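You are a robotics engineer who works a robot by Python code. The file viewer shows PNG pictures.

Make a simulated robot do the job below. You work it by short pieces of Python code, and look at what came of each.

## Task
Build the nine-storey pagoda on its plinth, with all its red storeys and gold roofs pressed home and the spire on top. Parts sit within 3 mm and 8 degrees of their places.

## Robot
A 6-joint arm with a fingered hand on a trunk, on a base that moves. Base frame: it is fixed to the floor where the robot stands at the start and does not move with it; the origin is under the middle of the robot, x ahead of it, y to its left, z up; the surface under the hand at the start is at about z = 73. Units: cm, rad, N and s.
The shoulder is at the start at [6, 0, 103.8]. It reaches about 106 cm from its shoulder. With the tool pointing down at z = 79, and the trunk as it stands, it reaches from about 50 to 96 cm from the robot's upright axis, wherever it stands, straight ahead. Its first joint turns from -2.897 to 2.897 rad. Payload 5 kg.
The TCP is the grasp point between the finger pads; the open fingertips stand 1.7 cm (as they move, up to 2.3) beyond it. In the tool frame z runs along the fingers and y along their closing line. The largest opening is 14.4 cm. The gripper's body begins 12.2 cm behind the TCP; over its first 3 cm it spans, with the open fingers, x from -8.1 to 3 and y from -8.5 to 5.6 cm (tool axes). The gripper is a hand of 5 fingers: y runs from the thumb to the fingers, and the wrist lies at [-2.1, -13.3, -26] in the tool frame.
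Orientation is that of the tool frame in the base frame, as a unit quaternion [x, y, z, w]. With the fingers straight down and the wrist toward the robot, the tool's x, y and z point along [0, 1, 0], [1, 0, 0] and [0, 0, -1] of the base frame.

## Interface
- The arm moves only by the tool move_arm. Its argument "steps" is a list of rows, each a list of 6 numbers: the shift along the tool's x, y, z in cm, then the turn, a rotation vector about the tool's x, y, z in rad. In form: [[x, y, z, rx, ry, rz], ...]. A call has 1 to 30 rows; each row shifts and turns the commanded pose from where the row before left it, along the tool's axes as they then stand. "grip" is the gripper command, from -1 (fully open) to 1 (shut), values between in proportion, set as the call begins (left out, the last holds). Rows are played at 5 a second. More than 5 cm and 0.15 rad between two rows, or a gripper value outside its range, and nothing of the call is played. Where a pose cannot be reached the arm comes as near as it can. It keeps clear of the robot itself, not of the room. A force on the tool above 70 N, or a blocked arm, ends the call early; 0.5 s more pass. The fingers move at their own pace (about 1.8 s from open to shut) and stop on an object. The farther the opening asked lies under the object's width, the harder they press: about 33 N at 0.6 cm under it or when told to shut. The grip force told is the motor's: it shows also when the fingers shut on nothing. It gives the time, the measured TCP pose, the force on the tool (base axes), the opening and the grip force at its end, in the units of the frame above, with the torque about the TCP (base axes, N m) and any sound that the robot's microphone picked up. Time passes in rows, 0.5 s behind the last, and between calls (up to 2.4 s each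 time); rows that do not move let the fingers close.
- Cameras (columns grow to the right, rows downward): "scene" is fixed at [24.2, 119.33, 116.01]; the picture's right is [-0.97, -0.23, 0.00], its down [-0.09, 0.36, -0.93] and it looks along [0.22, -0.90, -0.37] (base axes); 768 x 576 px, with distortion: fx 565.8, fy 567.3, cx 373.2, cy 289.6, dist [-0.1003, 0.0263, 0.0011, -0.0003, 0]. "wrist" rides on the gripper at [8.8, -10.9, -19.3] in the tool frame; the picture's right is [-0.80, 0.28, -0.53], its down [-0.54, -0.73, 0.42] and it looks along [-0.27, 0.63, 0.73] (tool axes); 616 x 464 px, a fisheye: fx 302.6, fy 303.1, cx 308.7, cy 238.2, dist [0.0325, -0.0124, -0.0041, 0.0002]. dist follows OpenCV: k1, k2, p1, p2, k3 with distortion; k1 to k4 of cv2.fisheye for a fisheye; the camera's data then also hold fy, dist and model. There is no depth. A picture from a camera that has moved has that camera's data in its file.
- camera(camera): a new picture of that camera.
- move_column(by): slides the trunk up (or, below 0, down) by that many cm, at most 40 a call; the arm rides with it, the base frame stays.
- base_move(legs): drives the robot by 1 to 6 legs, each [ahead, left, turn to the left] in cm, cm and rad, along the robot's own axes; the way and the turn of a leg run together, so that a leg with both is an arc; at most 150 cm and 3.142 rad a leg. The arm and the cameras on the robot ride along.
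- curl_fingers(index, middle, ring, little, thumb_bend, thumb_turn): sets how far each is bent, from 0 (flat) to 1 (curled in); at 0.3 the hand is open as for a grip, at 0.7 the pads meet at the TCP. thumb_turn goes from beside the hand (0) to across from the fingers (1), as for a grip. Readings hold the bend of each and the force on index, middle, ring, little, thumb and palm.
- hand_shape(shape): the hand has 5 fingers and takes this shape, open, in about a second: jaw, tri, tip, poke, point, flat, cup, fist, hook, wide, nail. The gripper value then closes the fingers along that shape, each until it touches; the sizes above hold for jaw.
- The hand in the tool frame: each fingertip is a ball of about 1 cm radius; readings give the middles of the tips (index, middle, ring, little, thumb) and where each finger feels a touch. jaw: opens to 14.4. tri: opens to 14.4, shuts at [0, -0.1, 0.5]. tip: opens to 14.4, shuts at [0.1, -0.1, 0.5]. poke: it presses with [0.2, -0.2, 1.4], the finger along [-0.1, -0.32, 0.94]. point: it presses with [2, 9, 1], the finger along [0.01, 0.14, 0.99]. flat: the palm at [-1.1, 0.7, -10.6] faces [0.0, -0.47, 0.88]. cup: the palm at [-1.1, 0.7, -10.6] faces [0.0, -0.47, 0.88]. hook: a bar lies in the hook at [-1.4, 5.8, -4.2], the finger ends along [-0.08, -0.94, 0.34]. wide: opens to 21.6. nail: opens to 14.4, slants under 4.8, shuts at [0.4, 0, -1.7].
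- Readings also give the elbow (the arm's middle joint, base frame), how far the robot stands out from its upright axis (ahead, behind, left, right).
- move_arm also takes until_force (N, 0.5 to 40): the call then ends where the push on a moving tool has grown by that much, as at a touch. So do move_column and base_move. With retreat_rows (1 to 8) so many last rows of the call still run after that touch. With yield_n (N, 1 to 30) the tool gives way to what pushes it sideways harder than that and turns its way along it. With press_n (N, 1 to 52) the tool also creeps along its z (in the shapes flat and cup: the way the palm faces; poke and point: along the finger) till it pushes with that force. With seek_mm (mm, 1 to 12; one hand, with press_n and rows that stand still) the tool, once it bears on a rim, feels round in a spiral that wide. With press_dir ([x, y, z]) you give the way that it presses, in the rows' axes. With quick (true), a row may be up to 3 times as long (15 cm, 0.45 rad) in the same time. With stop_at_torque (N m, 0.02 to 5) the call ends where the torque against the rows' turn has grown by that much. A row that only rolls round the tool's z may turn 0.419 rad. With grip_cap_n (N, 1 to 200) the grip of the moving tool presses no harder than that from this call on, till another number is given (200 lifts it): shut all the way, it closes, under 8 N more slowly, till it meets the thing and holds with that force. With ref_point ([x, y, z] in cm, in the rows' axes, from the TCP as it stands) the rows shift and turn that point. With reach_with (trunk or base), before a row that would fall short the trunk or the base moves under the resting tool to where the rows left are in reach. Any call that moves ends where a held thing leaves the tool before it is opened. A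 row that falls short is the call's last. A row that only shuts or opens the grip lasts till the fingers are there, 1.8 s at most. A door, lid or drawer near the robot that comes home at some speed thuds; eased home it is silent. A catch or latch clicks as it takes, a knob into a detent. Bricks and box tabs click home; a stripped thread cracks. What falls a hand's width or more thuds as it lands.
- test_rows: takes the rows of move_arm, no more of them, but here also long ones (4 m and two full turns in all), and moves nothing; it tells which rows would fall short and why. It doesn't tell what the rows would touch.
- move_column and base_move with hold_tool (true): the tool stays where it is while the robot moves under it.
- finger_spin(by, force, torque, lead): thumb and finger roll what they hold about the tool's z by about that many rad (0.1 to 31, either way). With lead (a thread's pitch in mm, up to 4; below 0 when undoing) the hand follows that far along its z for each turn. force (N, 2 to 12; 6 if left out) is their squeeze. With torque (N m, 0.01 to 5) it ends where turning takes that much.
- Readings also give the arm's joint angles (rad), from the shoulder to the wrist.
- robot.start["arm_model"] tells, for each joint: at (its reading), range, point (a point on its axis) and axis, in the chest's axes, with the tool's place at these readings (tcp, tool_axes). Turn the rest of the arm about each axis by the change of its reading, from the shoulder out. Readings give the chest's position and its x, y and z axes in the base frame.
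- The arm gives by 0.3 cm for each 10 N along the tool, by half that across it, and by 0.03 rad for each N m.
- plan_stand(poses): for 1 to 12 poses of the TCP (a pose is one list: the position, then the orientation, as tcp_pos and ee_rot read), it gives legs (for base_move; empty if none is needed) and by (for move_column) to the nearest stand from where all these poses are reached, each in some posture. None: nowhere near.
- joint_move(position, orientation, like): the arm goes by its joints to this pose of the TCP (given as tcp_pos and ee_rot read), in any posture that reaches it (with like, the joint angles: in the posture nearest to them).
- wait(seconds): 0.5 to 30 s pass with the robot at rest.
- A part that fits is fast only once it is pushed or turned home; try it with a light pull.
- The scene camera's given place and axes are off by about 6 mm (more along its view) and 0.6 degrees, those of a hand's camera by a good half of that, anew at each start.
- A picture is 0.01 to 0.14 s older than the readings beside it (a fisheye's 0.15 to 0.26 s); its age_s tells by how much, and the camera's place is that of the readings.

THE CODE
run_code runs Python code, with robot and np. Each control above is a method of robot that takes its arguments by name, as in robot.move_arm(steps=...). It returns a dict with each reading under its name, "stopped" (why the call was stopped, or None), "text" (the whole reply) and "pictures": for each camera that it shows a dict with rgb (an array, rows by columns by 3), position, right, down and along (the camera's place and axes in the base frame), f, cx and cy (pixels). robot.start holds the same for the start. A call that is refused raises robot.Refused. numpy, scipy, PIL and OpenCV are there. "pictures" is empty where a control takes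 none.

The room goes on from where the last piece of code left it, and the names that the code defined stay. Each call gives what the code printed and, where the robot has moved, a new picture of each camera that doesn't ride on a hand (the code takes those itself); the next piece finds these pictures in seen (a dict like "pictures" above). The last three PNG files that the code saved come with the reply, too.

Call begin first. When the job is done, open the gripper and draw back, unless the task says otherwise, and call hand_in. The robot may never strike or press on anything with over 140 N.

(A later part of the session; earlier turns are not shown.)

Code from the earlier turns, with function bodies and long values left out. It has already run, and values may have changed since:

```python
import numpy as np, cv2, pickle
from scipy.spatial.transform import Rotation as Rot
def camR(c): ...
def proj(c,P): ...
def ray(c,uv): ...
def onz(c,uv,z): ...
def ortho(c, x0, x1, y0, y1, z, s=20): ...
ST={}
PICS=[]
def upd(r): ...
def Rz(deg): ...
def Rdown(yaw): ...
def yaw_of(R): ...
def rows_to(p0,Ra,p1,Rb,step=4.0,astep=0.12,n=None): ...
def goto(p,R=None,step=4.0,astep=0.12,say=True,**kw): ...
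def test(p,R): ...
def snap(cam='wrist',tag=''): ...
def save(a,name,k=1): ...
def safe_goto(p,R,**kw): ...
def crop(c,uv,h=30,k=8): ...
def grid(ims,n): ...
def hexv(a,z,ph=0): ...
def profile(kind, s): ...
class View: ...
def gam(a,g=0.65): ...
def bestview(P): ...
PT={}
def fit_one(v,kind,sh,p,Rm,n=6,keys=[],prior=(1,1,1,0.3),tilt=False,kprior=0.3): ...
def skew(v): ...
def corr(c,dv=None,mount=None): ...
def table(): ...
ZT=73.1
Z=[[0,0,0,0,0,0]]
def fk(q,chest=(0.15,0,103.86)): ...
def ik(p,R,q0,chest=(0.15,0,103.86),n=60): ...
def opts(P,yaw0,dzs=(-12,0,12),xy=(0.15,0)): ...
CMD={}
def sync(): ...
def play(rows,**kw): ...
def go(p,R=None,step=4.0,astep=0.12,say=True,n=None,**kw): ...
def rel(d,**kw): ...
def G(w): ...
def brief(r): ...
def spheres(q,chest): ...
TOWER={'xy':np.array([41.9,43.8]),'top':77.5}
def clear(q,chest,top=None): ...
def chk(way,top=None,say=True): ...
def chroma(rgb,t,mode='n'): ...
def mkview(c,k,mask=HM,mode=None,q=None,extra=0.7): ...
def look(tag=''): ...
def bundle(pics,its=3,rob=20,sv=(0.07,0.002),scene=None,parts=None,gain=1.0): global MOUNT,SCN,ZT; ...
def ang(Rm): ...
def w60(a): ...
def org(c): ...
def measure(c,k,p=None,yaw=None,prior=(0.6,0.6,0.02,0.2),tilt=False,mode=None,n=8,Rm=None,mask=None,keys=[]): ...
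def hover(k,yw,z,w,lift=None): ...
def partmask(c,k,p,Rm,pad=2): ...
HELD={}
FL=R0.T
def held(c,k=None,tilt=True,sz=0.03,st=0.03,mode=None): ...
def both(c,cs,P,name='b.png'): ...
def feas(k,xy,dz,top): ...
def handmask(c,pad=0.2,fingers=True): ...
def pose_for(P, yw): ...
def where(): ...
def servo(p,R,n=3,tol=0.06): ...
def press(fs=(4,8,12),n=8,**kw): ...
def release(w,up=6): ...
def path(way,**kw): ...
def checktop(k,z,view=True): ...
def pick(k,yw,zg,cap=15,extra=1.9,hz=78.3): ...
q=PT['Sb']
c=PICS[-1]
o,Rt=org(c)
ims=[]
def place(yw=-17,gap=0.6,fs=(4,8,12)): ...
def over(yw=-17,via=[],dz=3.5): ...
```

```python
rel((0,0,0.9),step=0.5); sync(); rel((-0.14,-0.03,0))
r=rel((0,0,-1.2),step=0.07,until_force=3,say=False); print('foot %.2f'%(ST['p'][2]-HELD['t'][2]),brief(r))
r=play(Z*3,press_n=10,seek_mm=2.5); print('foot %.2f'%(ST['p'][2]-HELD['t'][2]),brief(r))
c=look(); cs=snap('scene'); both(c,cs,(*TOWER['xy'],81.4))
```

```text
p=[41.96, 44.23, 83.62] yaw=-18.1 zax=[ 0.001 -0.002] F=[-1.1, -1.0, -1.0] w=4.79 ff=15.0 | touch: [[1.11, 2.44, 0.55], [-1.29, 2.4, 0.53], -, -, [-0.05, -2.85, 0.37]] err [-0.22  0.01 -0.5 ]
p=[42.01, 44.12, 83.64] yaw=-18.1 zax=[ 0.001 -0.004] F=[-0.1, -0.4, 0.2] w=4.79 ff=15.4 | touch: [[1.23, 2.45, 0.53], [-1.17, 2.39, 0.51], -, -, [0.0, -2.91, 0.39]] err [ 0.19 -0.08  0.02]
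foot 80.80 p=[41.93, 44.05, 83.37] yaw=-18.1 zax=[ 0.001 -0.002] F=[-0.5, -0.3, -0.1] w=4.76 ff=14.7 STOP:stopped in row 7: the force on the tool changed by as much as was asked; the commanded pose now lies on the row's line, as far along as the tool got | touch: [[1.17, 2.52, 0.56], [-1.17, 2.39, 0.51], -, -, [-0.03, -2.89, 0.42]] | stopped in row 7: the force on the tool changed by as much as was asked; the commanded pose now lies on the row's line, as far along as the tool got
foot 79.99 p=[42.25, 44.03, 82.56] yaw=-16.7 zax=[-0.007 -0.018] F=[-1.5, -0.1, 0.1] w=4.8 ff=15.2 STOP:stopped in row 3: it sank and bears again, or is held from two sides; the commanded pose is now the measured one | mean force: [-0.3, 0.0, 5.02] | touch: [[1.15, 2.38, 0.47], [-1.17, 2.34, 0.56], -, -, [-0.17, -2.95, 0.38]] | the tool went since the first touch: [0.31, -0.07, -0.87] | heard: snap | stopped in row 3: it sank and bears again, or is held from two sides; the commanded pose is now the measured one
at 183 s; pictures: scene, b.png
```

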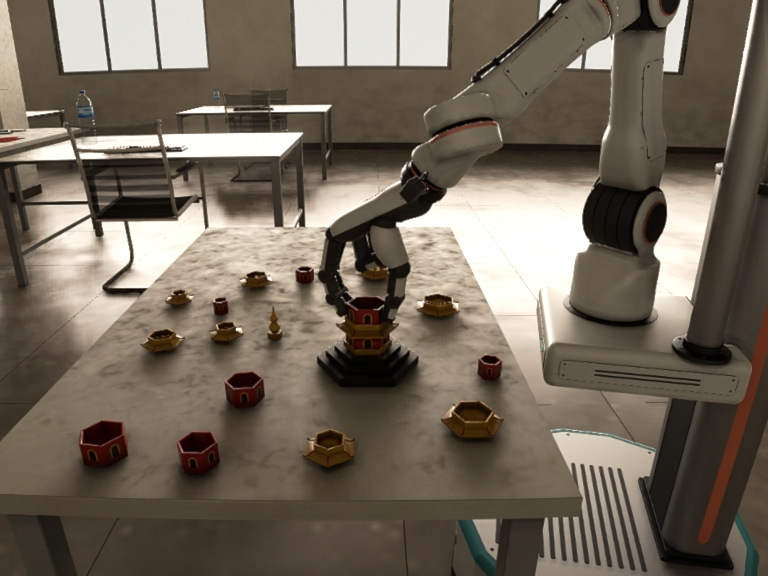

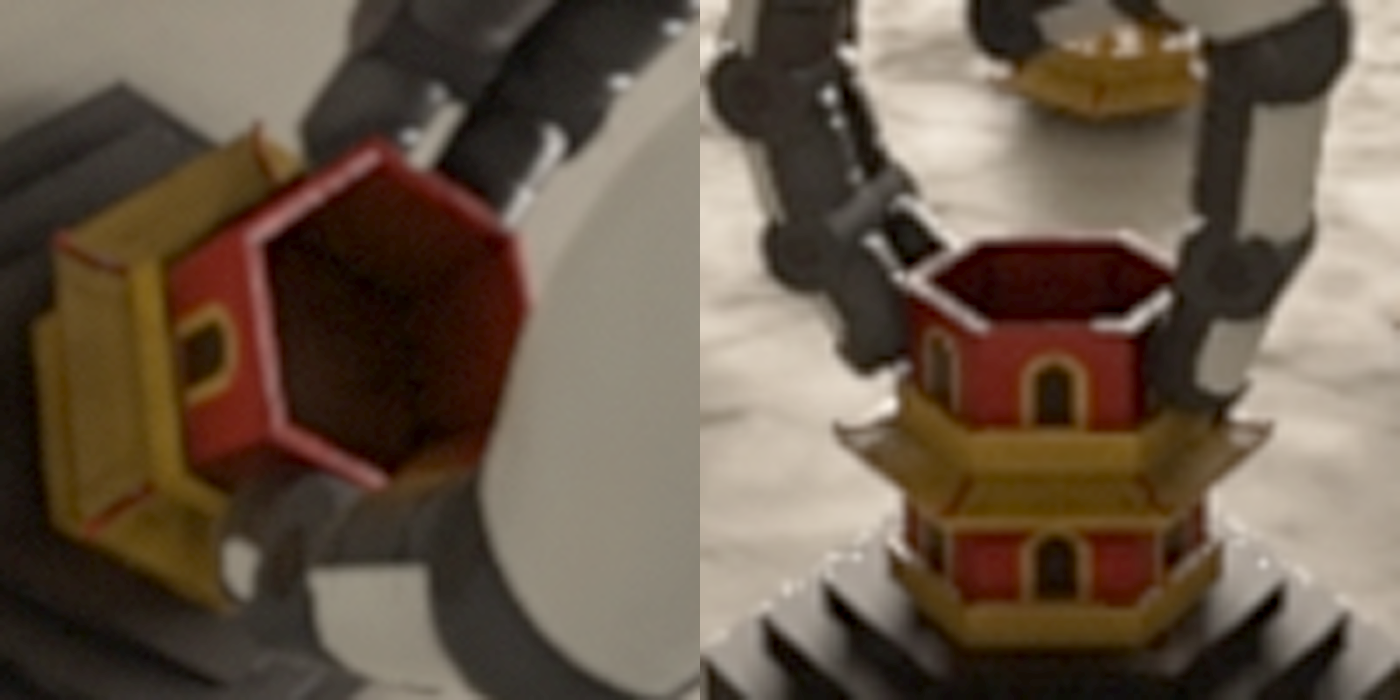

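```python
def release(w,up=6):
    f=max(ST['r']['force'][2],0)
    if f>2: r=rel((0,0,min(0.7,0.045*f)),say=False); print(' unload',r['force'])
    r=play(Z*3,grip=G(w)); print(' open',brief(r))
    rel((0,0,up),step=1.2,say=False); sync()
release(7.4)
go((46,40,90),Rdown(-17)); sync(); checktop('Sb',80.0); TOWER['top']=83.1
q=PT['Rd']
way=[((46,28,90),Rdown(20)),((*q['p'][:2],86),Rdown(66.6)),((*q['p'][:2],75.3),Rdown(66.6))]
chk(way)
rows=[];p0,Ra=CMD['p'],CMD['R']
for p1,Rb in way: rows+=rows_to(p0,Ra,p1,Rb,n=8); p0,Ra=p1,Rb
print(robot.test_rows(steps=rows)['text'])
```

```text
open p=[42.35, 44.13, 82.56] yaw=-16.8 zax=[-0.008 -0.019] F=[-0.3, -0.4, 0.2] w=7.36 ff=0.0 | mean force: [-0.04, -0.52, 0.45]
p=[45.94, 39.99, 90.06] yaw=-17.0 zax=[-0.004  0.002] F=[0.5, -0.7, -1.0] w=7.37 ff=0.1 err [-0.06 -0.01  0.06]
 scene top [41.98 43.9  79.57] 43.3 rms 9.2
 wrist top [41.92 43.82 80.05] 43.6 rms 6.9
clear,manip,err [(5.5, 6.3, 0.0), (10.0, 6.6, 0.0), (11.8, 10.6, 0.0)] q [ 0.26 -0.18  0.    2.53  0.58  1.05 -2.3 ]
every row is in reach
fingertips at the last pose, as now bent (base frame): [[34.6, 25.6, 74.7], [36.9, 24.9, 74.6], [36.7, 18.6, 83.1], [38.1, 17.8, 84.0], [32.0, 16.5, 74.8]]
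at 188 s; pictures: scene, t.png
```

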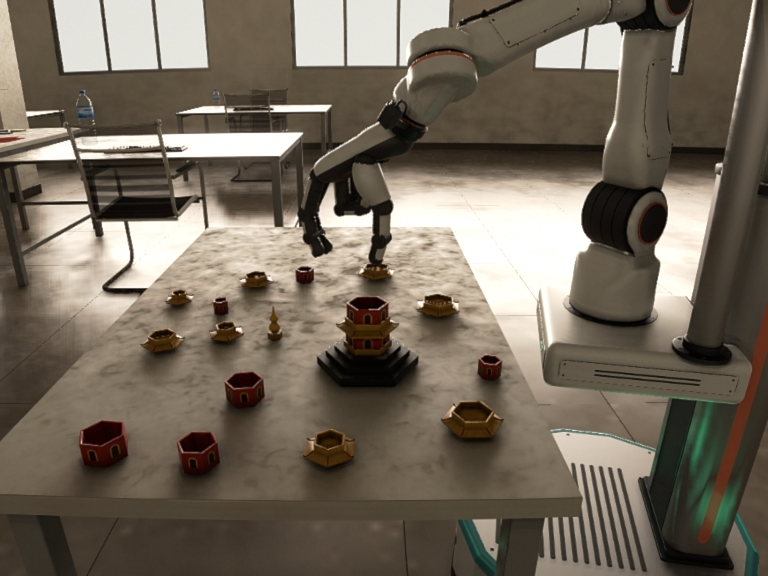

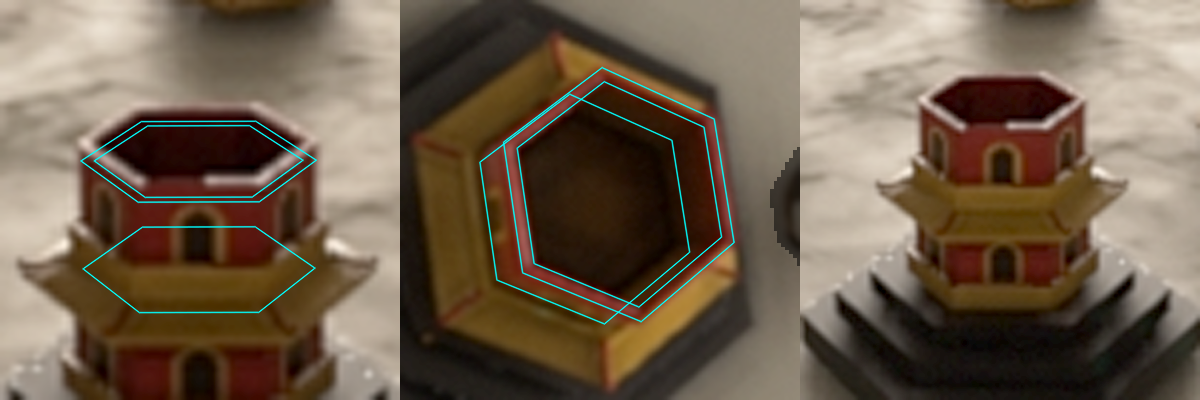

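```python
def pick(k,yw,zg,cap=15,extra=1.9,hz=78.3,lift=6):
    q=PT[k]; w=2*q['sh']['a']+extra
    m,off,dy=hover(k,yw,hz,w+0.5)
    if np.linalg.norm(m['p'][:2]-q['p'][:2])>0.5 or m['rms']>10 or abs(dy)>5:
        save(m['im'],'a.png'); raise RuntimeError('part not where expected')
    o,Rt=org(PICS[-1]); z=(o[2]+ST['p'][2])/2
    dy=0.5*dy+0.5*w60(q['yaw']-yaw_of(Rt))
    go(CMD['p']+[off[0],off[1],0],Rz(dy)@CMD['R'],say=False)
    r=rel((0,0,zg+0.25-z),step=0.3,until_force=3.5,say=False)
    if r['stopped']: raise RuntimeError('touch on the way down '+brief(r))
    for i in range(2):
        o2,Rm,c=where(); mm=measure(c,k,p=m['p'],yaw=q['yaw'],mask=handmask(corr(c),fingers=False)); o,Rt=org(c); d=mm['p']-o+Rt@np.array([0,-0.03,0]); d[2]=zg-o2[2]
        print(' low off',d.round(2),'dyaw %.1f rms %.1f'%(w60(mm['yaw']-yaw_of(Rt)),mm['rms']))
        if np.linalg.norm(d[:2])>0.6: raise RuntimeError('large offset')
        if np.abs(d).max()<0.08: break
        rel(d*0.85,say=False)
    r=play(Z*5,grip=1,grip_cap_n=cap); print(' grip',brief(r),r['fingertips'][0],r['fingertips'][1],r['fingertips'][4])
    c=look(); o,Rt=org(c)
    HELD.update(k=k,t=np.array([0,-0.1,(o[2]+ST['p'][2])/2-ZT]),R=FL.copy()); m1=held(c,tilt=False)
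    rel((0,0,1.2),step=0.4,say=False); r=rel((0,0,lift)); c=look(); m2=held(c,tilt=False)
    ft=np.array(r['fingertips']); nf=2 if r['shape']=='tri' else 1
    yc=(ft[:nf,1].mean()+ft[4,1])/2+0.05
    t=(m1['t']+2*m2['t'])/3
    rv=Rot.from_matrix(m2['Rt']@FL.T).as_rotvec()[2]*0.25+Rot.from_matrix(m1['Rt']@FL.T).as_rotvec()[2]*0.25
    HELD.update(t=np.array([t[0],0.6*yc+0.4*(t[1]-0.08),HELD['t'][2]]),R=Rot.from_rotvec([0,0,rv]).as_matrix()@FL)
    print(' use t',HELD['t'].round(2),'yc %.2f'%yc,'yaw off %.1f'%np.degrees(rv))
    save(np.hstack([m['im'],m1['im'],m2['im']]),'a.png')
path(way[:2])
pick('Rd',66.6,75.45,cap=12,extra=1.4,hz=77.8)
```

```text
clear,manip,err [(5.5, 6.3, 0.0), (10.0, 6.6, 0.0)] q [ 0.26 -0.37  0.    2.39  0.34  1.33 -2.12]
 at p=[33.76, 21.05, 85.97] yaw=66.7 zax=[0.013 0.001] F=[0.4, 0.8, -0.4] w=7.37 ff=0.0
p=[33.65, 20.87, 77.77] yaw=66.6 zax=[0.004 0.001] F=[0.2, -0.3, 0.8] w=7.37 ff=0.1 err [-0.07 -0.13 -0.03]
Rd fit [33.78 20.92 72.94] yaw 6.9 rms 3.6 vis 0.85 stored [33.72 21.   72.95] tool org [33.73 20.77 77.7 ] off [0.06 0.15] dyaw 0.3
 low off [ 0.   -0.03 -0.36] dyaw 0.6 rms 3.7
 low off [-0.05 -0.01 -0.02] dyaw 0.3 rms 3.7
 grip p=[33.89, 20.98, 75.5] yaw=66.7 zax=[ 0.006 -0.001] F=[0.3, -0.3, 2.9] w=4.82 ff=12.5 | mean force: [-0.08, 0.18, 1.59] | touch: [[1.43, 2.42, 0.87], [-1.32, 2.34, 0.57], -, -, [-0.09, -3.35, 0.54]] [1.28, 2.98, 0.68] [-1.19, 3.13, 0.52] [-0.09, -4.17, 0.41]
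held t [-0.01 -0.4   2.61] rot(tool xyz deg) [-0.   0.  -3.1] world [33.67 20.73 73.  ] yaw 69.8 rms 4.0
p=[33.63, 21.16, 82.57] yaw=66.5 zax=[ 0.012 -0.002] F=[0.4, 0.4, -1.2] w=4.75 ff=11.9 | touch: [[1.3, 2.34, 0.79], [-1.25, 2.33, 0.5], -, -, [0.0, -3.26, 0.53]] err [-0.15  0.04 -0.12]
held t [-0.08 -0.43  2.64] rot(tool xyz deg) [-0.   0.  -2.3] world [33.49 20.85 79.93] yaw 68.9 rms 4.0
 use t [-0.05 -0.5   2.61] yc -0.51 yaw off -1.4
at 202 s; pictures: scene, a.png
```

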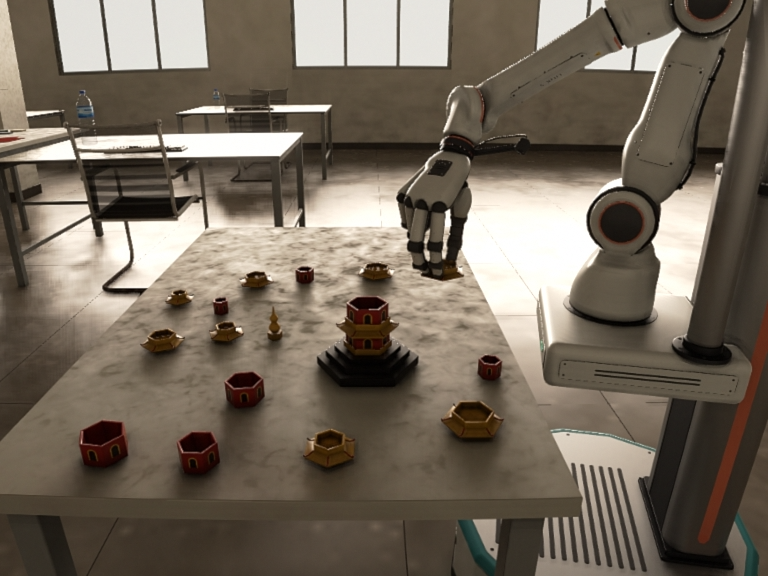

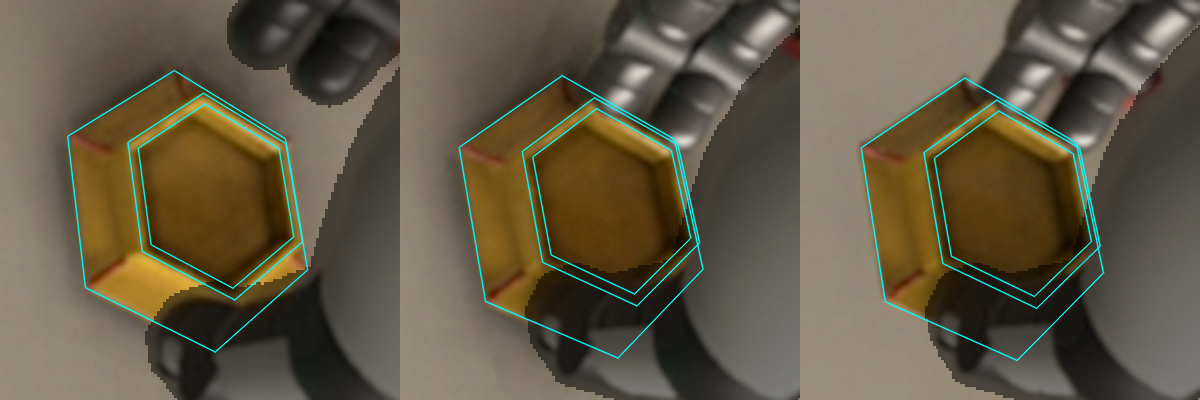

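```python
HELD['R']=Rot.from_rotvec([0,0,np.radians(-2.4)]).as_matrix()@FL
def foot(): return ST['p'][2]-HELD['t'][2]
def short(r): return brief(r).split(' | stopped in')[0]
def place(yw=-17,gap=0.6,f=10,sk=2.5):
    top=TOWER['top']; p,R=pose_for((*TOWER['xy'],top+gap),yw)
    go(p,R,say=False); servo(p,R)
    r=rel((0,0,-gap-1.0),step=0.07,until_force=3,say=False); print(' touch foot %.2f (top %.2f)'%(foot(),top),brief(r)[:90], 'SNAP' if 'snap' in r['text'] else '')
    ok='snap' in r['text']
    if not ok:
        r=play(Z*3,press_n=f,seek_mm=sk); print(' seek foot %.2f'%foot(),short(r)); ok='snap' in r['text']
    o,Rm,c=where(); print(' seated-centre by hand',(o+Rm@HELD['t']).round(2),'part yaw %.1f'%ang(Rm@HELD['R']))
    cs=snap('scene'); both(c,cs,(*TOWER['xy'],top+0.5)); return ok
over(via=[((*q['p'][:2],88),Rdown(66.6)),((46,28,91),Rdown(20))]); print(place())
```

```text
clear,manip,err [(11.9, 11.0, 0.0), (10.7, 6.7, 0.0), (4.4, 6.4, 0.01)] q [-0.84 -0.06  0.    2.03 -1.04  1.2   1.19]
 at p=[42.5, 43.74, 89.16] yaw=-19.4 zax=[ 0.012 -0.006] F=[-0.7, -0.5, -0.1] w=4.77 ff=11.8 | touch: [[1.29, 2.23, 0.75], [-1.34, 2.3, 0.37], -, -, [0.0, -3.3, 0.5]]
 servo off [ 0.01 -0.05 -0.06] dyaw 0.1 lean [ 0.006 -0.001]
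 touch foot 82.88 (top 83.10) p=[42.61, 43.78, 85.49] yaw=-19.5 zax=[ 0.006 -0.001] F=[-0.1, 1.1, -0.6] w=4.71 ff=12.3 S 
 seek foot 82.78 p=[42.34, 43.86, 85.39] yaw=-20.1 zax=[0.06  0.005] F=[-2.1, -0.6, 1.0] w=4.81 ff=12.9 STOP:stopped in row 3: it sank and bears again, or is held from two sides; the commanded pose is now the measured one | mean force: [-1.39, -0.02, 6.39] | touch: [[1.17, 2.15, 0.59], [-1.22, 2.29, 0.37], -, -, [-0.19, -3.46, 0.61]] | the tool went since the first touch: [-0.05, 0.06, -0.06] | heard: snap
 seated-centre by hand [42.08 43.97 82.72] part yaw -17.3
True
at 214 s; pictures: scene, b.png
```

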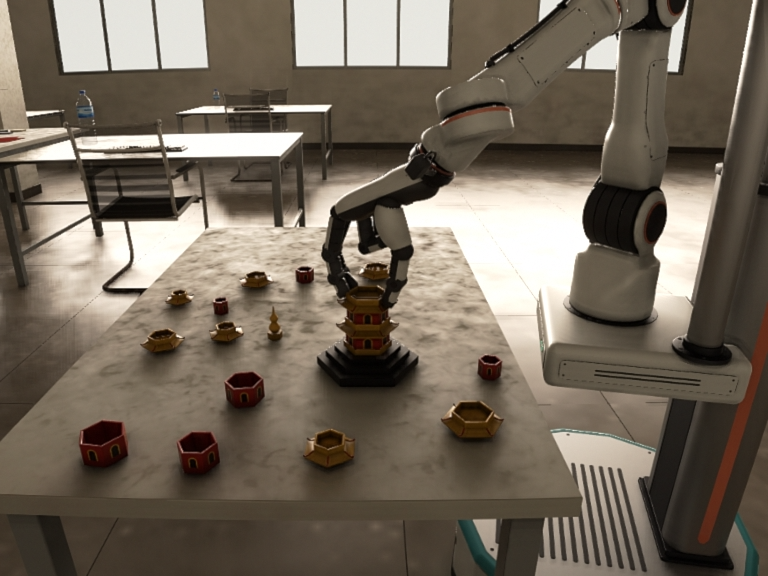

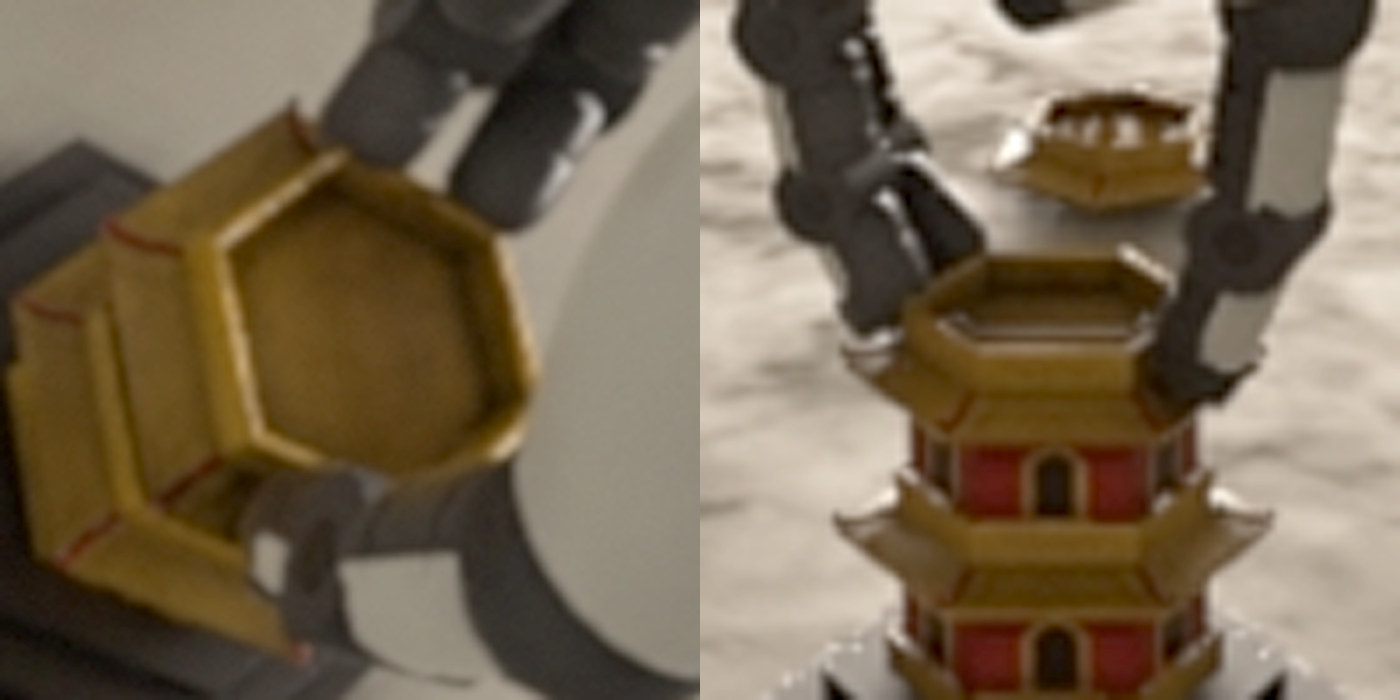

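```python
def tower_view(name='t.png',k=5):
    cs=snap('scene'); cc=corr(cs); u0=proj(cc,(*TOWER['xy'],TOWER['top']+2.5))[0]; u1=proj(cc,(*TOWER['xy'],75))[0]
    x0=int(u1[0])-50; y0=max(int(u0[1])-10,0); y1=int(u1[1])+10
    a=cv2.resize(gam(cs['rgb'][y0:y1,x0:x0+100]),None,fx=k,fy=k,interpolation=cv2.INTER_CUBIC); b=a.copy()
    for kk,z in BUILT:
        q=PT[kk]; sh=q['sh']; rings=[(sh['a'],sh['h'])]+([(sh['ae'],sh['ze']-0.1)] if q['kind']=='R' else [])
        for aa,zz in rings:
            P=hexv(aa,zz)@Rz(TOWER['yaw']).T+[*TOWER['xy'],z]; uv=(proj(cc,P)-[x0,y0]+0.5)*k-0.5
            cv2.polylines(b,[np.round(uv[[5,0,1,2]]*16).astype(np.int32)],False,(0,255,255),1,cv2.LINE_AA,4)
    save(np.hstack([a,b]),name)
BUILT=[('Se',76.1),('Rg',78.75),('Sb',80.0),('Rd',82.65)]
sync(); release(7.0); TOWER['top']=84.8
go((46,40,92),Rdown(-17)); sync(); checktop('Rd',82.65); tower_view('b.png',7)
```

```text
unload [-2.3, -0.8, 0.3]
 open p=[42.47, 43.83, 85.24] yaw=-19.8 zax=[0.06  0.008] F=[-1.3, 1.2, -0.3] w=6.98 ff=0.1 | mean force: [-0.59, -0.24, 0.19]
p=[46.02, 39.99, 92.08] yaw=-17.2 zax=[-0.002 -0.001] F=[0.9, 0.0, 0.7] w=6.96 ff=0.1 err [ 0.02 -0.01  0.08]
 scene top [41.97 43.9  82.43] 44.8 rms 6.6
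 wrist top [41.92 43.99 82.69] 43.3 rms 5.8
at 219 s; pictures: scene, t.png, b.png
```

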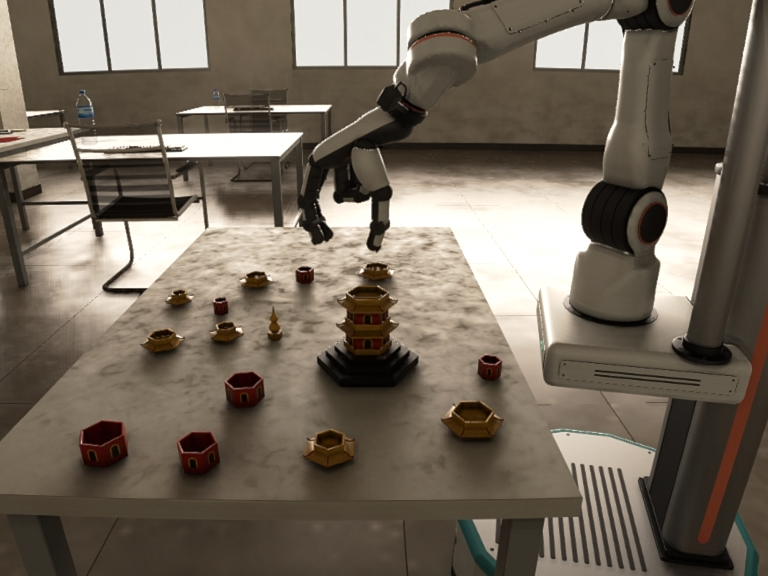

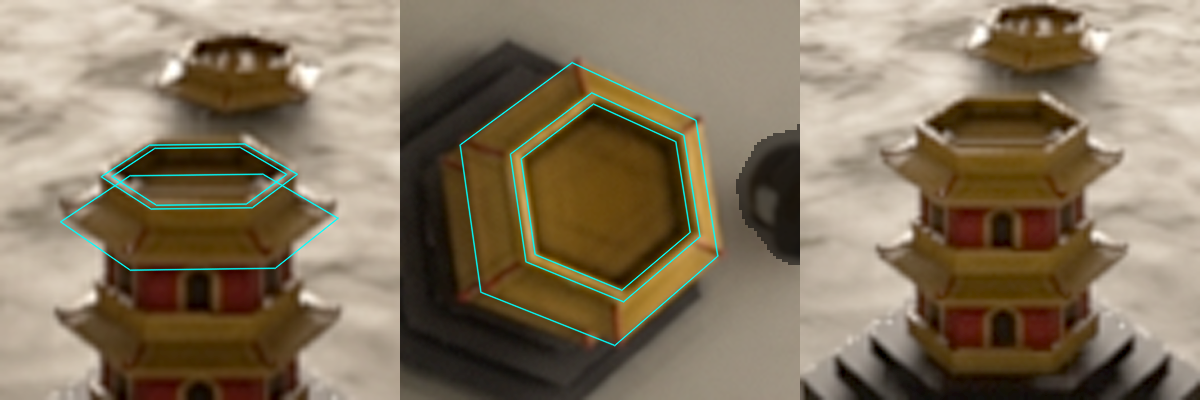

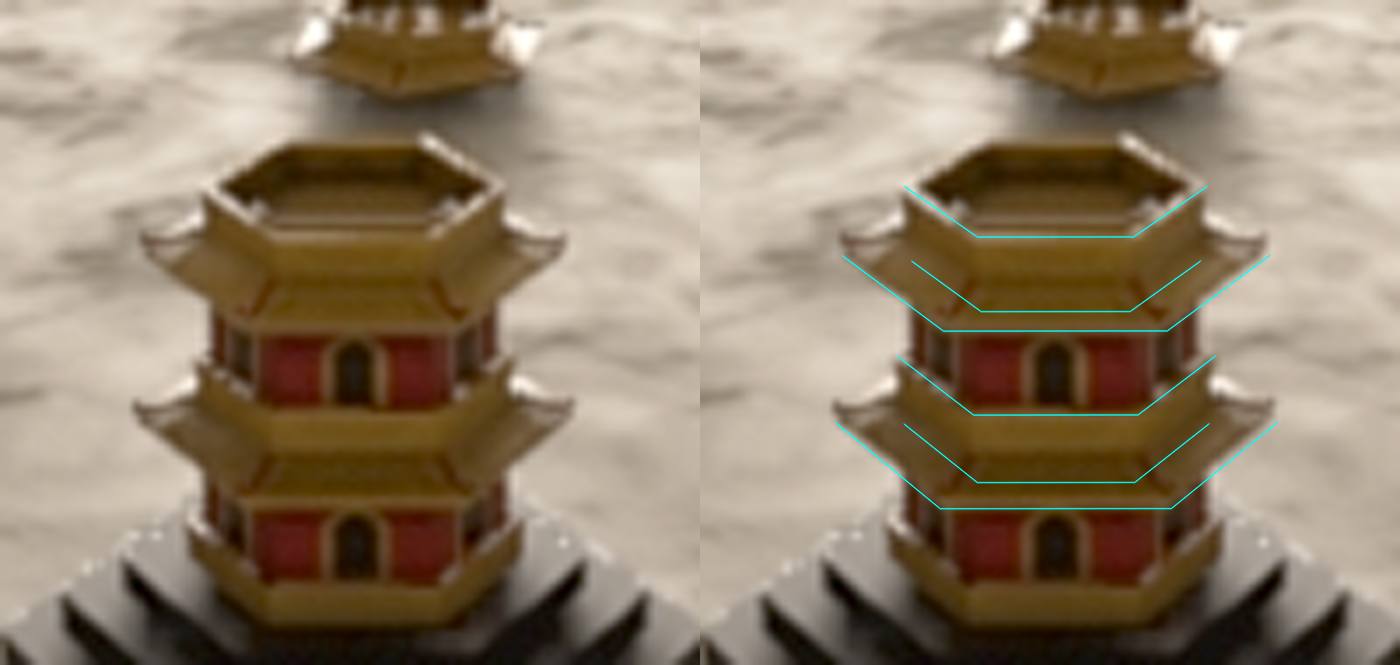

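```python
for k,a,h in (('Sh',2.45,3.05),('Sg',2.25,3.0),('Si',2.05,2.9),('Sc',1.85,2.8),('Sa',1.65,2.75),('Sf',1.45,2.7),('Sd',1.25,2.6)): PT[k]['sh'].update(a=a,h=h)
q=PT['Sh']
path([((55,55,91),Rdown(20)),((*q['p'][:2],82),Rdown(34.6))])
pick('Sh',34.6,75.5,lift=4)
```

```text
clear,manip,err [(5.3, 8.9, 0.0), (9.3, 3.9, 0.0)] q [-0.71  1.04  0.    0.6  -0.35  1.01 -0.14]
 at p=[67.5, 72.74, 82.19] yaw=34.5 zax=[-0.    -0.009] F=[1.0, 0.2, 0.4] w=6.95 ff=0.0
p=[67.58, 72.75, 78.41] yaw=34.6 zax=[ 0.004 -0.005] F=[-0.7, 0.1, -0.6] w=7.18 ff=0.1 err [-0.08 -0.07  0.11]
Sh fit [67.61 72.89 72.93] yaw 35.3 rms 7.0 vis 0.94 stored [67.66 72.82 72.95] tool org [67.49 72.86 78.45] off [0.13 0.03] dyaw 0.7
 low off [-0.01 -0.05 -0.32] dyaw -0.0 rms 7.6
 low off [-0.03 -0.03 -0.05] dyaw -0.2 rms 7.7
 grip p=[67.81, 72.86, 75.44] yaw=35.1 zax=[ 0.001 -0.007] F=[0.0, -1.5, -0.2] w=4.38 ff=15.3 | mean force: [0.12, 0.07, -0.02] | touch: [[1.32, 2.17, 0.62], [-1.14, 2.33, 0.53], -, -, [0.01, -2.7, 0.39]] [1.26, 2.97, 0.67] [-1.21, 3.11, 0.5] [0.06, -3.58, 0.41]
held t [ 0.06 -0.05  2.6 ] rot(tool xyz deg) [-0.  -0.  -5.2] world [67.61 72.86 73.04] yaw 40.3 rms 7.6
p=[67.67, 72.61, 80.62] yaw=35.1 zax=[ 0.003 -0.006] F=[-0.8, -0.6, -1.8] w=4.4 ff=15.7 | touch: [[1.28, 2.26, 0.59], [-1.2, 2.31, 0.53], -, -, [-0.02, -2.7, 0.44]] err [-0.1  -0.2   0.05]
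held t [-0.03 -0.01  2.59] rot(tool xyz deg) [-0.  -0.  -4.6] world [67.66 72.48 78.09] yaw 39.6 rms 7.2
 use t [ 0.   -0.17  2.59] yc -0.22 yaw off -2.5
at 234 s; pictures: scene, a.png
```

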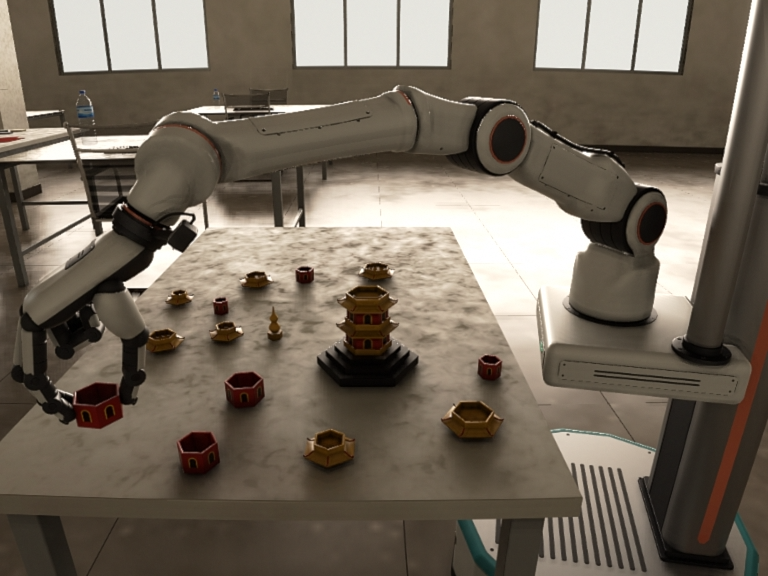

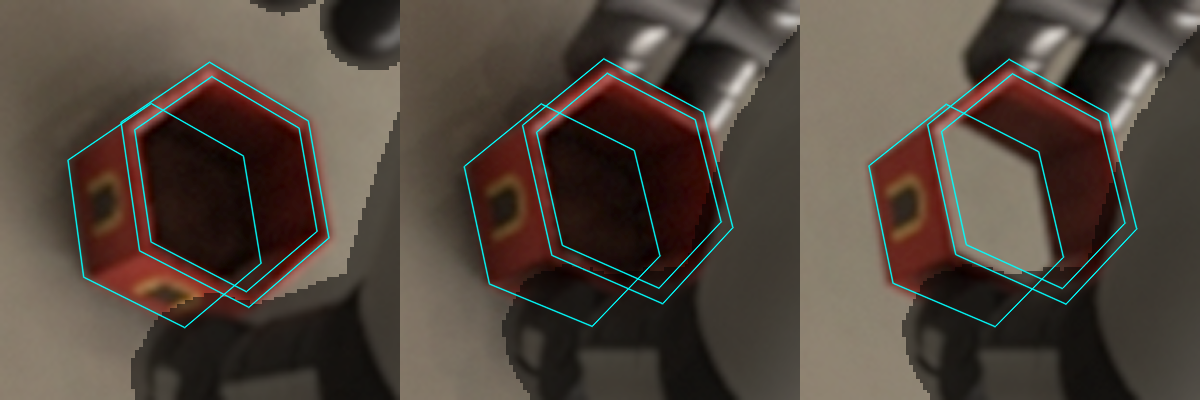

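```python
import inspect
HELD['R']=Rot.from_rotvec([0,0,np.radians(-4.3)]).as_matrix()@FL
_pick=pick
def pick(*a,**k):
    _pick(*a,**k); rv=Rot.from_matrix(HELD['R']@FL.T).as_rotvec()[2]*1.8
    HELD['R']=Rot.from_rotvec([0,0,rv]).as_matrix()@FL; print(' yaw off used %.1f'%np.degrees(rv))
over(via=[((64,69,85),Rdown(30)),((55,55,92),Rdown(10))]); print(place())
```

```text
clear,manip,err [(19.8, 5.5, 0.0), (9.2, 7.7, 0.0), (4.3, 9.8, 0.0)] q [-0.85 -0.07  0.    2.   -1.05  1.27  1.17]
 at p=[41.95, 43.85, 90.7] yaw=-20.9 zax=[-0.002 -0.008] F=[-0.6, 0.4, -0.9] w=4.4 ff=14.5 | touch: [[1.34, 2.2, 0.64], [-1.16, 2.31, 0.5], -, -, [0.08, -2.71, 0.42]]
 servo off [0.16 0.08 0.29] dyaw -0.4 lean [0.004 0.002]
 servo off [-0.02 -0.   -0.03] dyaw 0.2 lean [0.004 0.   ]
 touch foot 84.72 (top 84.80) p=[42.06, 44.0, 87.31] yaw=-21.5 zax=[0.004 0.001] F=[-1.0, -0.1, 1.1] w=4.32 ff=15.0 STOP 
 seek foot 83.86 p=[42.05, 43.9, 86.45] yaw=-19.1 zax=[ 0.011 -0.019] F=[0.3, -1.8, 4.0] w=4.39 ff=15.4 STOP:stopped in row 3: it sank and bears again, or is held from two sides; the commanded pose is now the measured one | mean force: [-0.64, -0.82, 5.55] | touch: [[1.33, 2.25, 0.6], [-1.35, 2.28, 0.52], -, -, [-0.01, -2.66, 0.41]] | the tool went since the first touch: [-0.09, 0.01, -0.8] | heard: snap
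 seated-centre by hand [41.96 43.87 83.89] part yaw -14.8
True
at 248 s; pictures: scene, b.png
```

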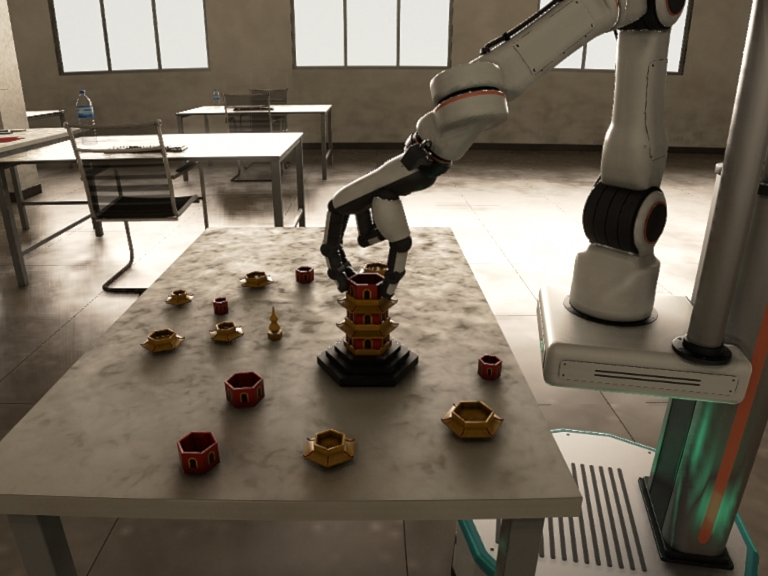

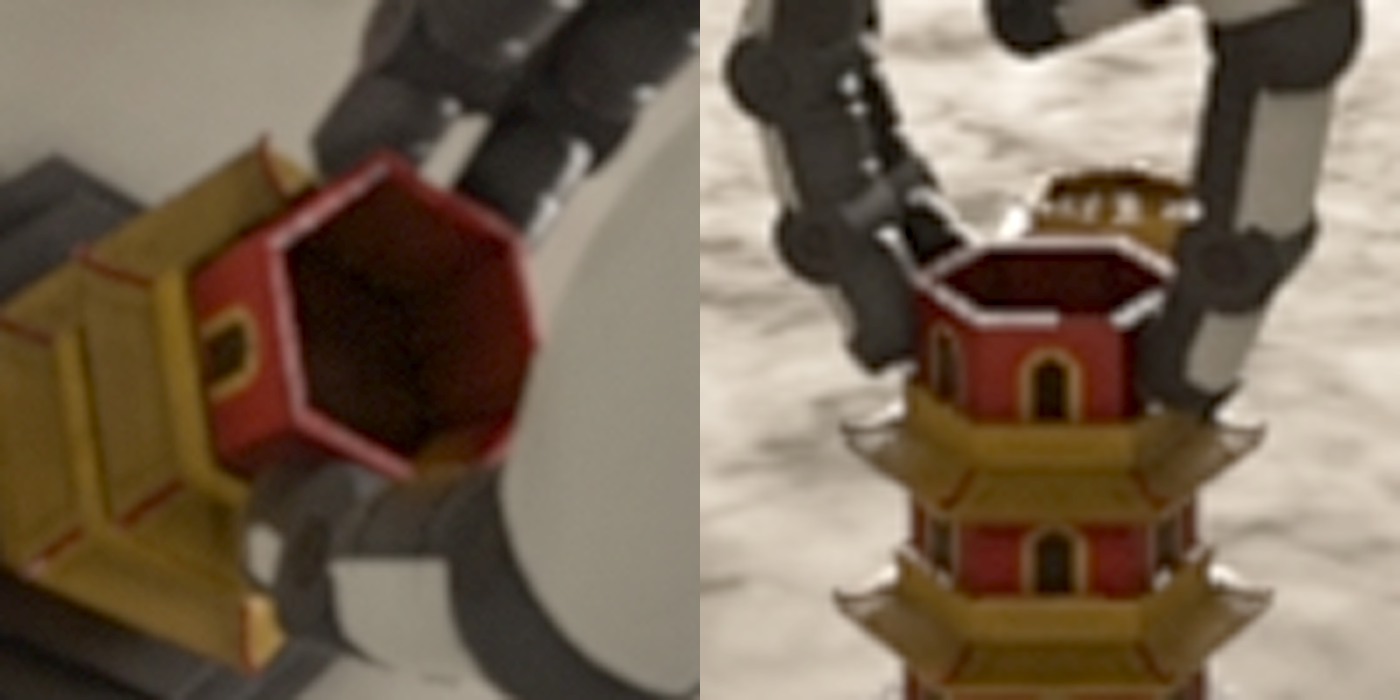

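```python
def pick(*a,**k):
    _pick(*a,**k); rv=Rot.from_matrix(HELD['R']@FL.T).as_rotvec()[2]*1.4
    HELD['R']=Rot.from_rotvec([0,0,rv]).as_matrix()@FL; print(' yaw off used %.1f'%np.degrees(rv))
def done(k,z):
    sync(); release(2*PT[k]['sh']['a']+1.8); BUILT.append((k,z)); TOWER['top']=z+PT[k]['sh']['h']
    go((45,41,TOWER['top']+7),Rdown(-17),say=False); sync()
    c=look('tw'); m=measure(c,k,p=(*TOWER['xy'],z),yaw=TOWER['yaw'],prior=(0.3,0.3,0.03,0.1),mode='c'); print(' wrist top',m['p'].round(2),'%.1f rms %.1f'%(m['yaw'],m['rms']))
    tower_view('t.png',4)
done('Sh',83.87)
q=PT['Ra']
path([((52,22,93),Rdown(-35)),((*q['p'][:2],85),Rdown(-56.1))])
pick('Ra',-56.1,75.45,cap=12,extra=1.4,hz=77.8)
```

```text
unload [-0.4, -1.3, 1.3]
 open p=[42.17, 43.83, 86.4] yaw=-19.1 zax=[ 0.016 -0.018] F=[-0.2, 0.7, 0.2] w=6.79 ff=0.0 | mean force: [-0.27, -0.19, 0.15]
 wrist top [41.87 43.97 83.88] 41.3 rms 7.0
clear,manip,err [(5.4, 11.2, 0.0), (15.6, 10.1, 0.0)] q [ 0.01 -0.1   0.    2.18 -1.    0.95  1.18]
 at p=[49.31, 5.46, 84.75] yaw=-56.2 zax=[ 0.002 -0.001] F=[0.0, 0.6, 0.0] w=6.79 ff=0.0
p=[49.38, 5.52, 77.76] yaw=-56.2 zax=[0. 0.] F=[-0.3, -0.5, 0.5] w=6.98 ff=0.0 err [ 0.27  0.19 -0.04]
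Ra fit [49.    5.01 72.94] yaw 2.1 rms 3.8 vis 0.81 stored [49.11  5.33 72.95] tool org [49.23  5.33 77.94] off [-0.23 -0.32] dyaw -1.8
 low off [-0.04  0.21 -0.02] dyaw -0.9 rms 3.8
 low off [-0.01  0.01 -0.03] dyaw -0.8 rms 3.8
 grip p=[48.99, 5.16, 75.57] yaw=-57.0 zax=[ 0.002 -0.006] F=[-0.2, 1.5, 3.6] w=4.61 ff=12.6 | mean force: [0.36, -0.49, 1.97] | touch: [[1.19, 2.04, 0.4], [-1.0, 2.29, 1.21], -, -, [-0.08, -3.19, 0.51]] [1.26, 2.74, 0.51] [-1.32, 2.8, 0.51] [-0.04, -3.99, 0.36]
held t [ 0.04 -0.53  2.73] rot(tool xyz deg) [ 0.  -0.   2.6] world [48.75  5.53 73.  ] yaw -59.5 rms 4.1
p=[49.38, 5.15, 82.84] yaw=-57.0 zax=[0.002 0.001] F=[-0.3, 0.0, -0.9] w=4.47 ff=12.1 | touch: [[1.35, 2.12, 0.61], [-1.2, 2.08, 0.76], -, -, [0.03, -3.13, 0.54]] err [ 0.54 -0.04  0.02]
held t [-0.05 -0.31  2.72] rot(tool xyz deg) [ 0. -0.  1.] world [49.05  5.31 80.25] yaw -57.9 rms 4.3
 use t [-0.02 -0.48  2.71] yc -0.49 yaw off 0.9
 yaw off used 1.2
at 268 s; pictures: scene, t.png, a.png
```

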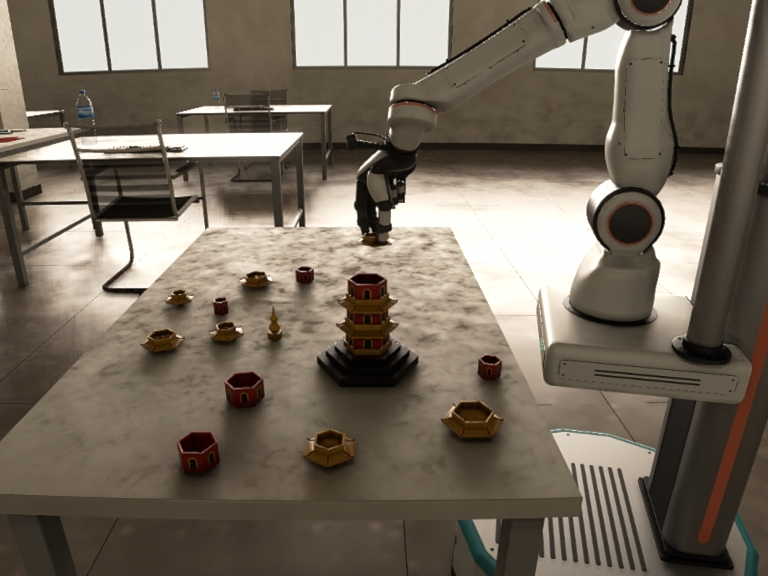

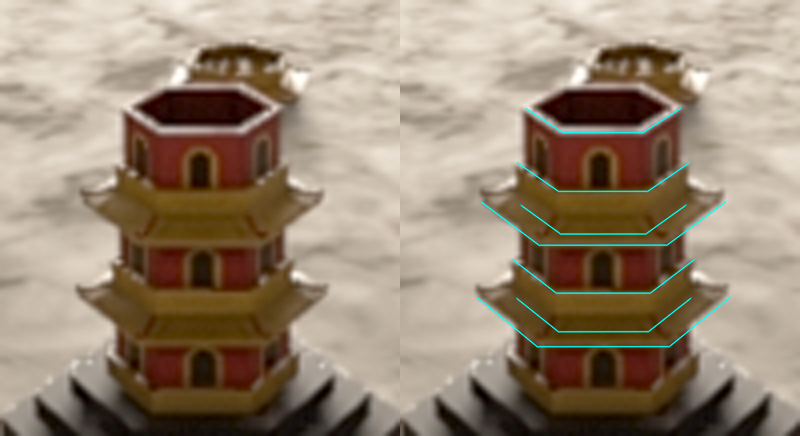

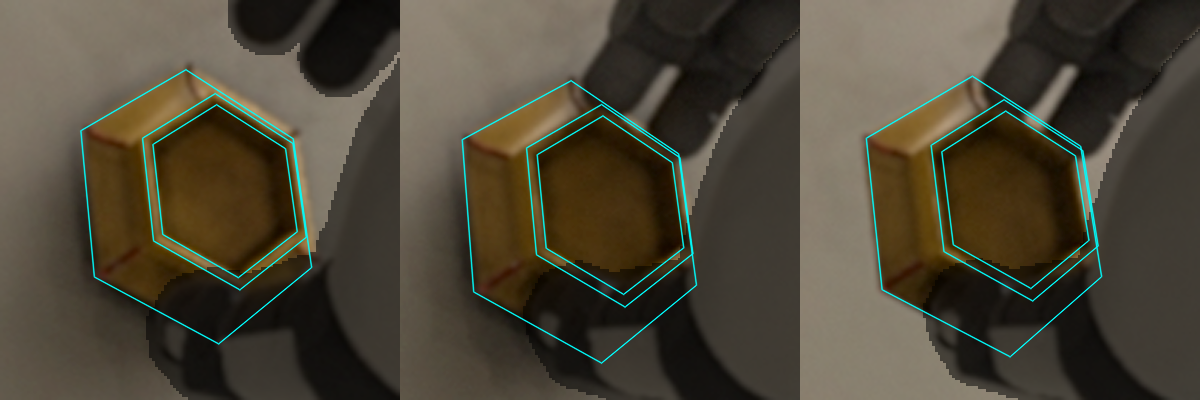

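```python
over(via=[((*q['p'][:2],90),Rdown(-50)),((50,25,94),Rdown(-30))],dz=3)
c=look(); cs=snap('scene'); o,Rt=org(c)
ms=measure(cs,'Ra',p=o+Rt@HELD['t'],Rm=Rt@HELD['R'],prior=(0.3,0.08,0.3,0.03,0.06,0.06),tilt=True,mode='c',mask=handmask(corr(cs),pad=0)); print(ms['p'],o+Rt@HELD['t'],ms['yaw'],ms['R'][:,2].round(3))
m=held(c,st=0.05)
both(c,cs,o-[0,0,2]); save(np.hstack([ms['im'],m['im']]),'a.png')
```

```text
clear,manip,err [(23.8, 9.9, 0.0), (12.1, 10.1, 0.0), (4.0, 11.3, 0.0)] q [-0.83 -0.11  0.    2.   -1.01  1.23  1.06]
 at p=[42.52, 43.77, 92.56] yaw=-15.7 zax=[0.004 0.001] F=[-0.1, 0.0, -1.4] w=4.44 ff=12.3 | touch: [[1.15, 2.14, 0.6], [-1.19, 2.08, 0.68], -, -, [0.01, -3.08, 0.51]]
[42.08319804 43.93415911 89.87272113] [42.15147756 43.95181025 89.88283984] -16.815840981801347 [ 0.056 -0.021  0.998]
held t [ 0.14 -0.95  2.64] rot(tool xyz deg) [-3.8 -7.6  5.5] world [41.74 44.23 89.95] yaw -20.9 rms 7.9
at 273 s; pictures: scene, b.png, a.png
```

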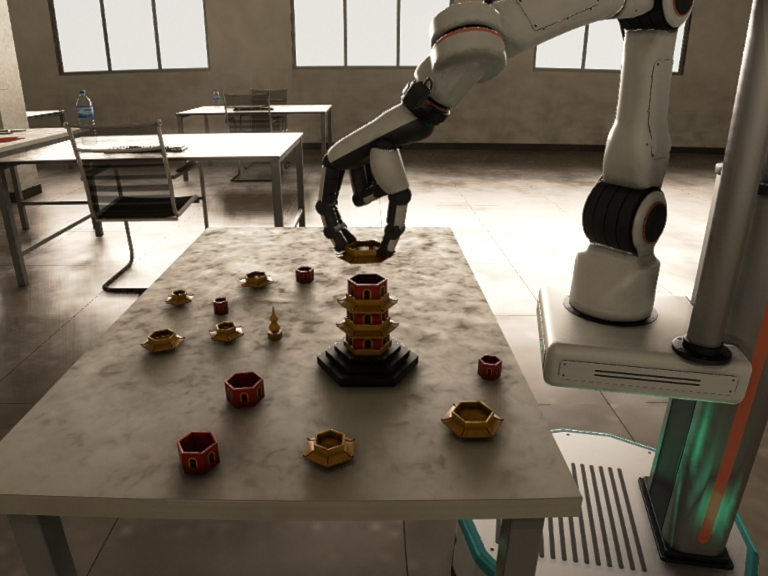

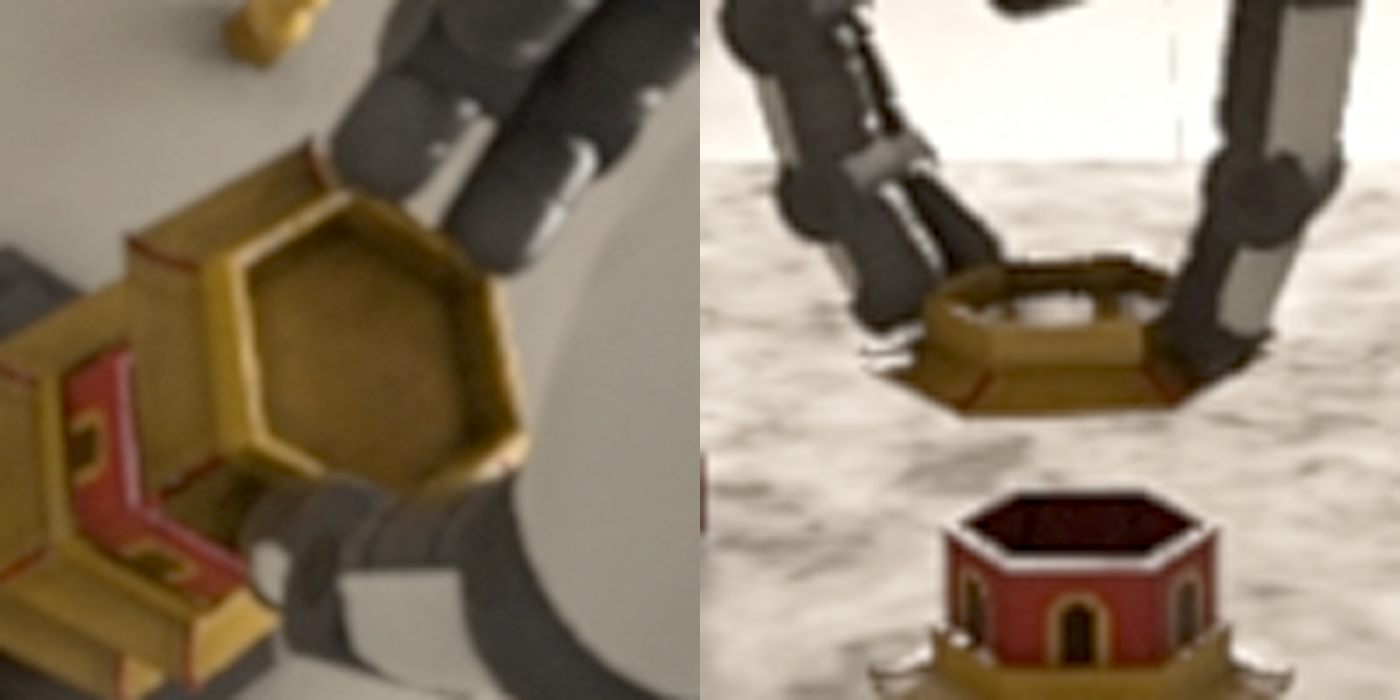

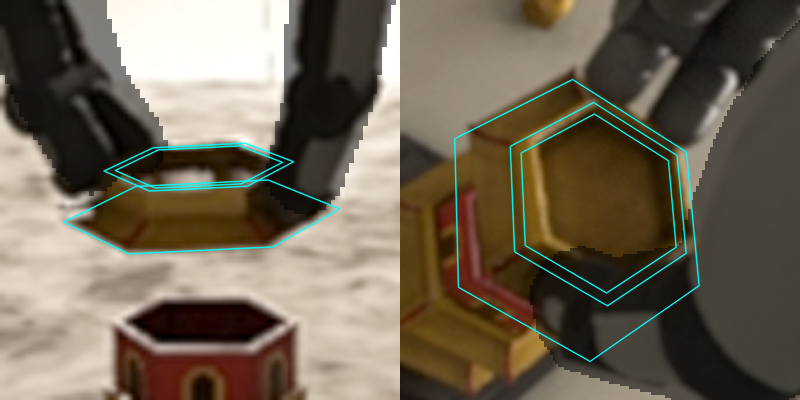

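```python
def pose_for(P,yw):
    R=Rz(yw)@HELD['R'].T; return np.array(P)-R@HELD['t'],R
def foot(): return (ST['p']+ST['R']@HELD['t'])[2]
def tiltfix(th=0.04):
    HELD['R']=Rot.from_rotvec([th,0,0]).as_matrix()@HELD['R']; HELD['t']=HELD['t']+[0,-1.7*th,0]
tiltfix(); print(place())
```

```text
servo off [-0.16 -0.   -0.02] dyaw 0.1 lean [ 0.038 -0.011]
 servo off [-0.16  0.07 -0.03] dyaw 0.1 lean [ 0.037 -0.011]
 servo off [ 0.12 -0.01  0.04] dyaw 0.1 lean [ 0.037 -0.012]
 touch foot 86.74 (top 86.92) p=[42.22, 43.87, 89.47] yaw=-15.8 zax=[ 0.037 -0.012] F=[-0.2, -1.1, 1.1] w=4.47 ff=11.7 S 
 seek foot 86.27 p=[42.55, 43.8, 88.99] yaw=-15.8 zax=[ 0.026 -0.031] F=[-2.5, -0.2, 0.8] w=4.64 ff=12.1 STOP:stopped in row 3: it sank and bears again, or is held from two sides; the commanded pose is now the measured one | mean force: [-0.06, -1.64, 4.79] | touch: [[1.21, 2.01, 0.48], [-0.98, 2.19, 0.95], -, -, [0.04, -3.23, 0.37]] | the tool went since the first touch: [0.14, -0.1, -0.28] | heard: snap
 seated-centre by hand [42.07 43.79 86.38] part yaw -17.2
True
at 284 s; pictures: scene, b.png
```

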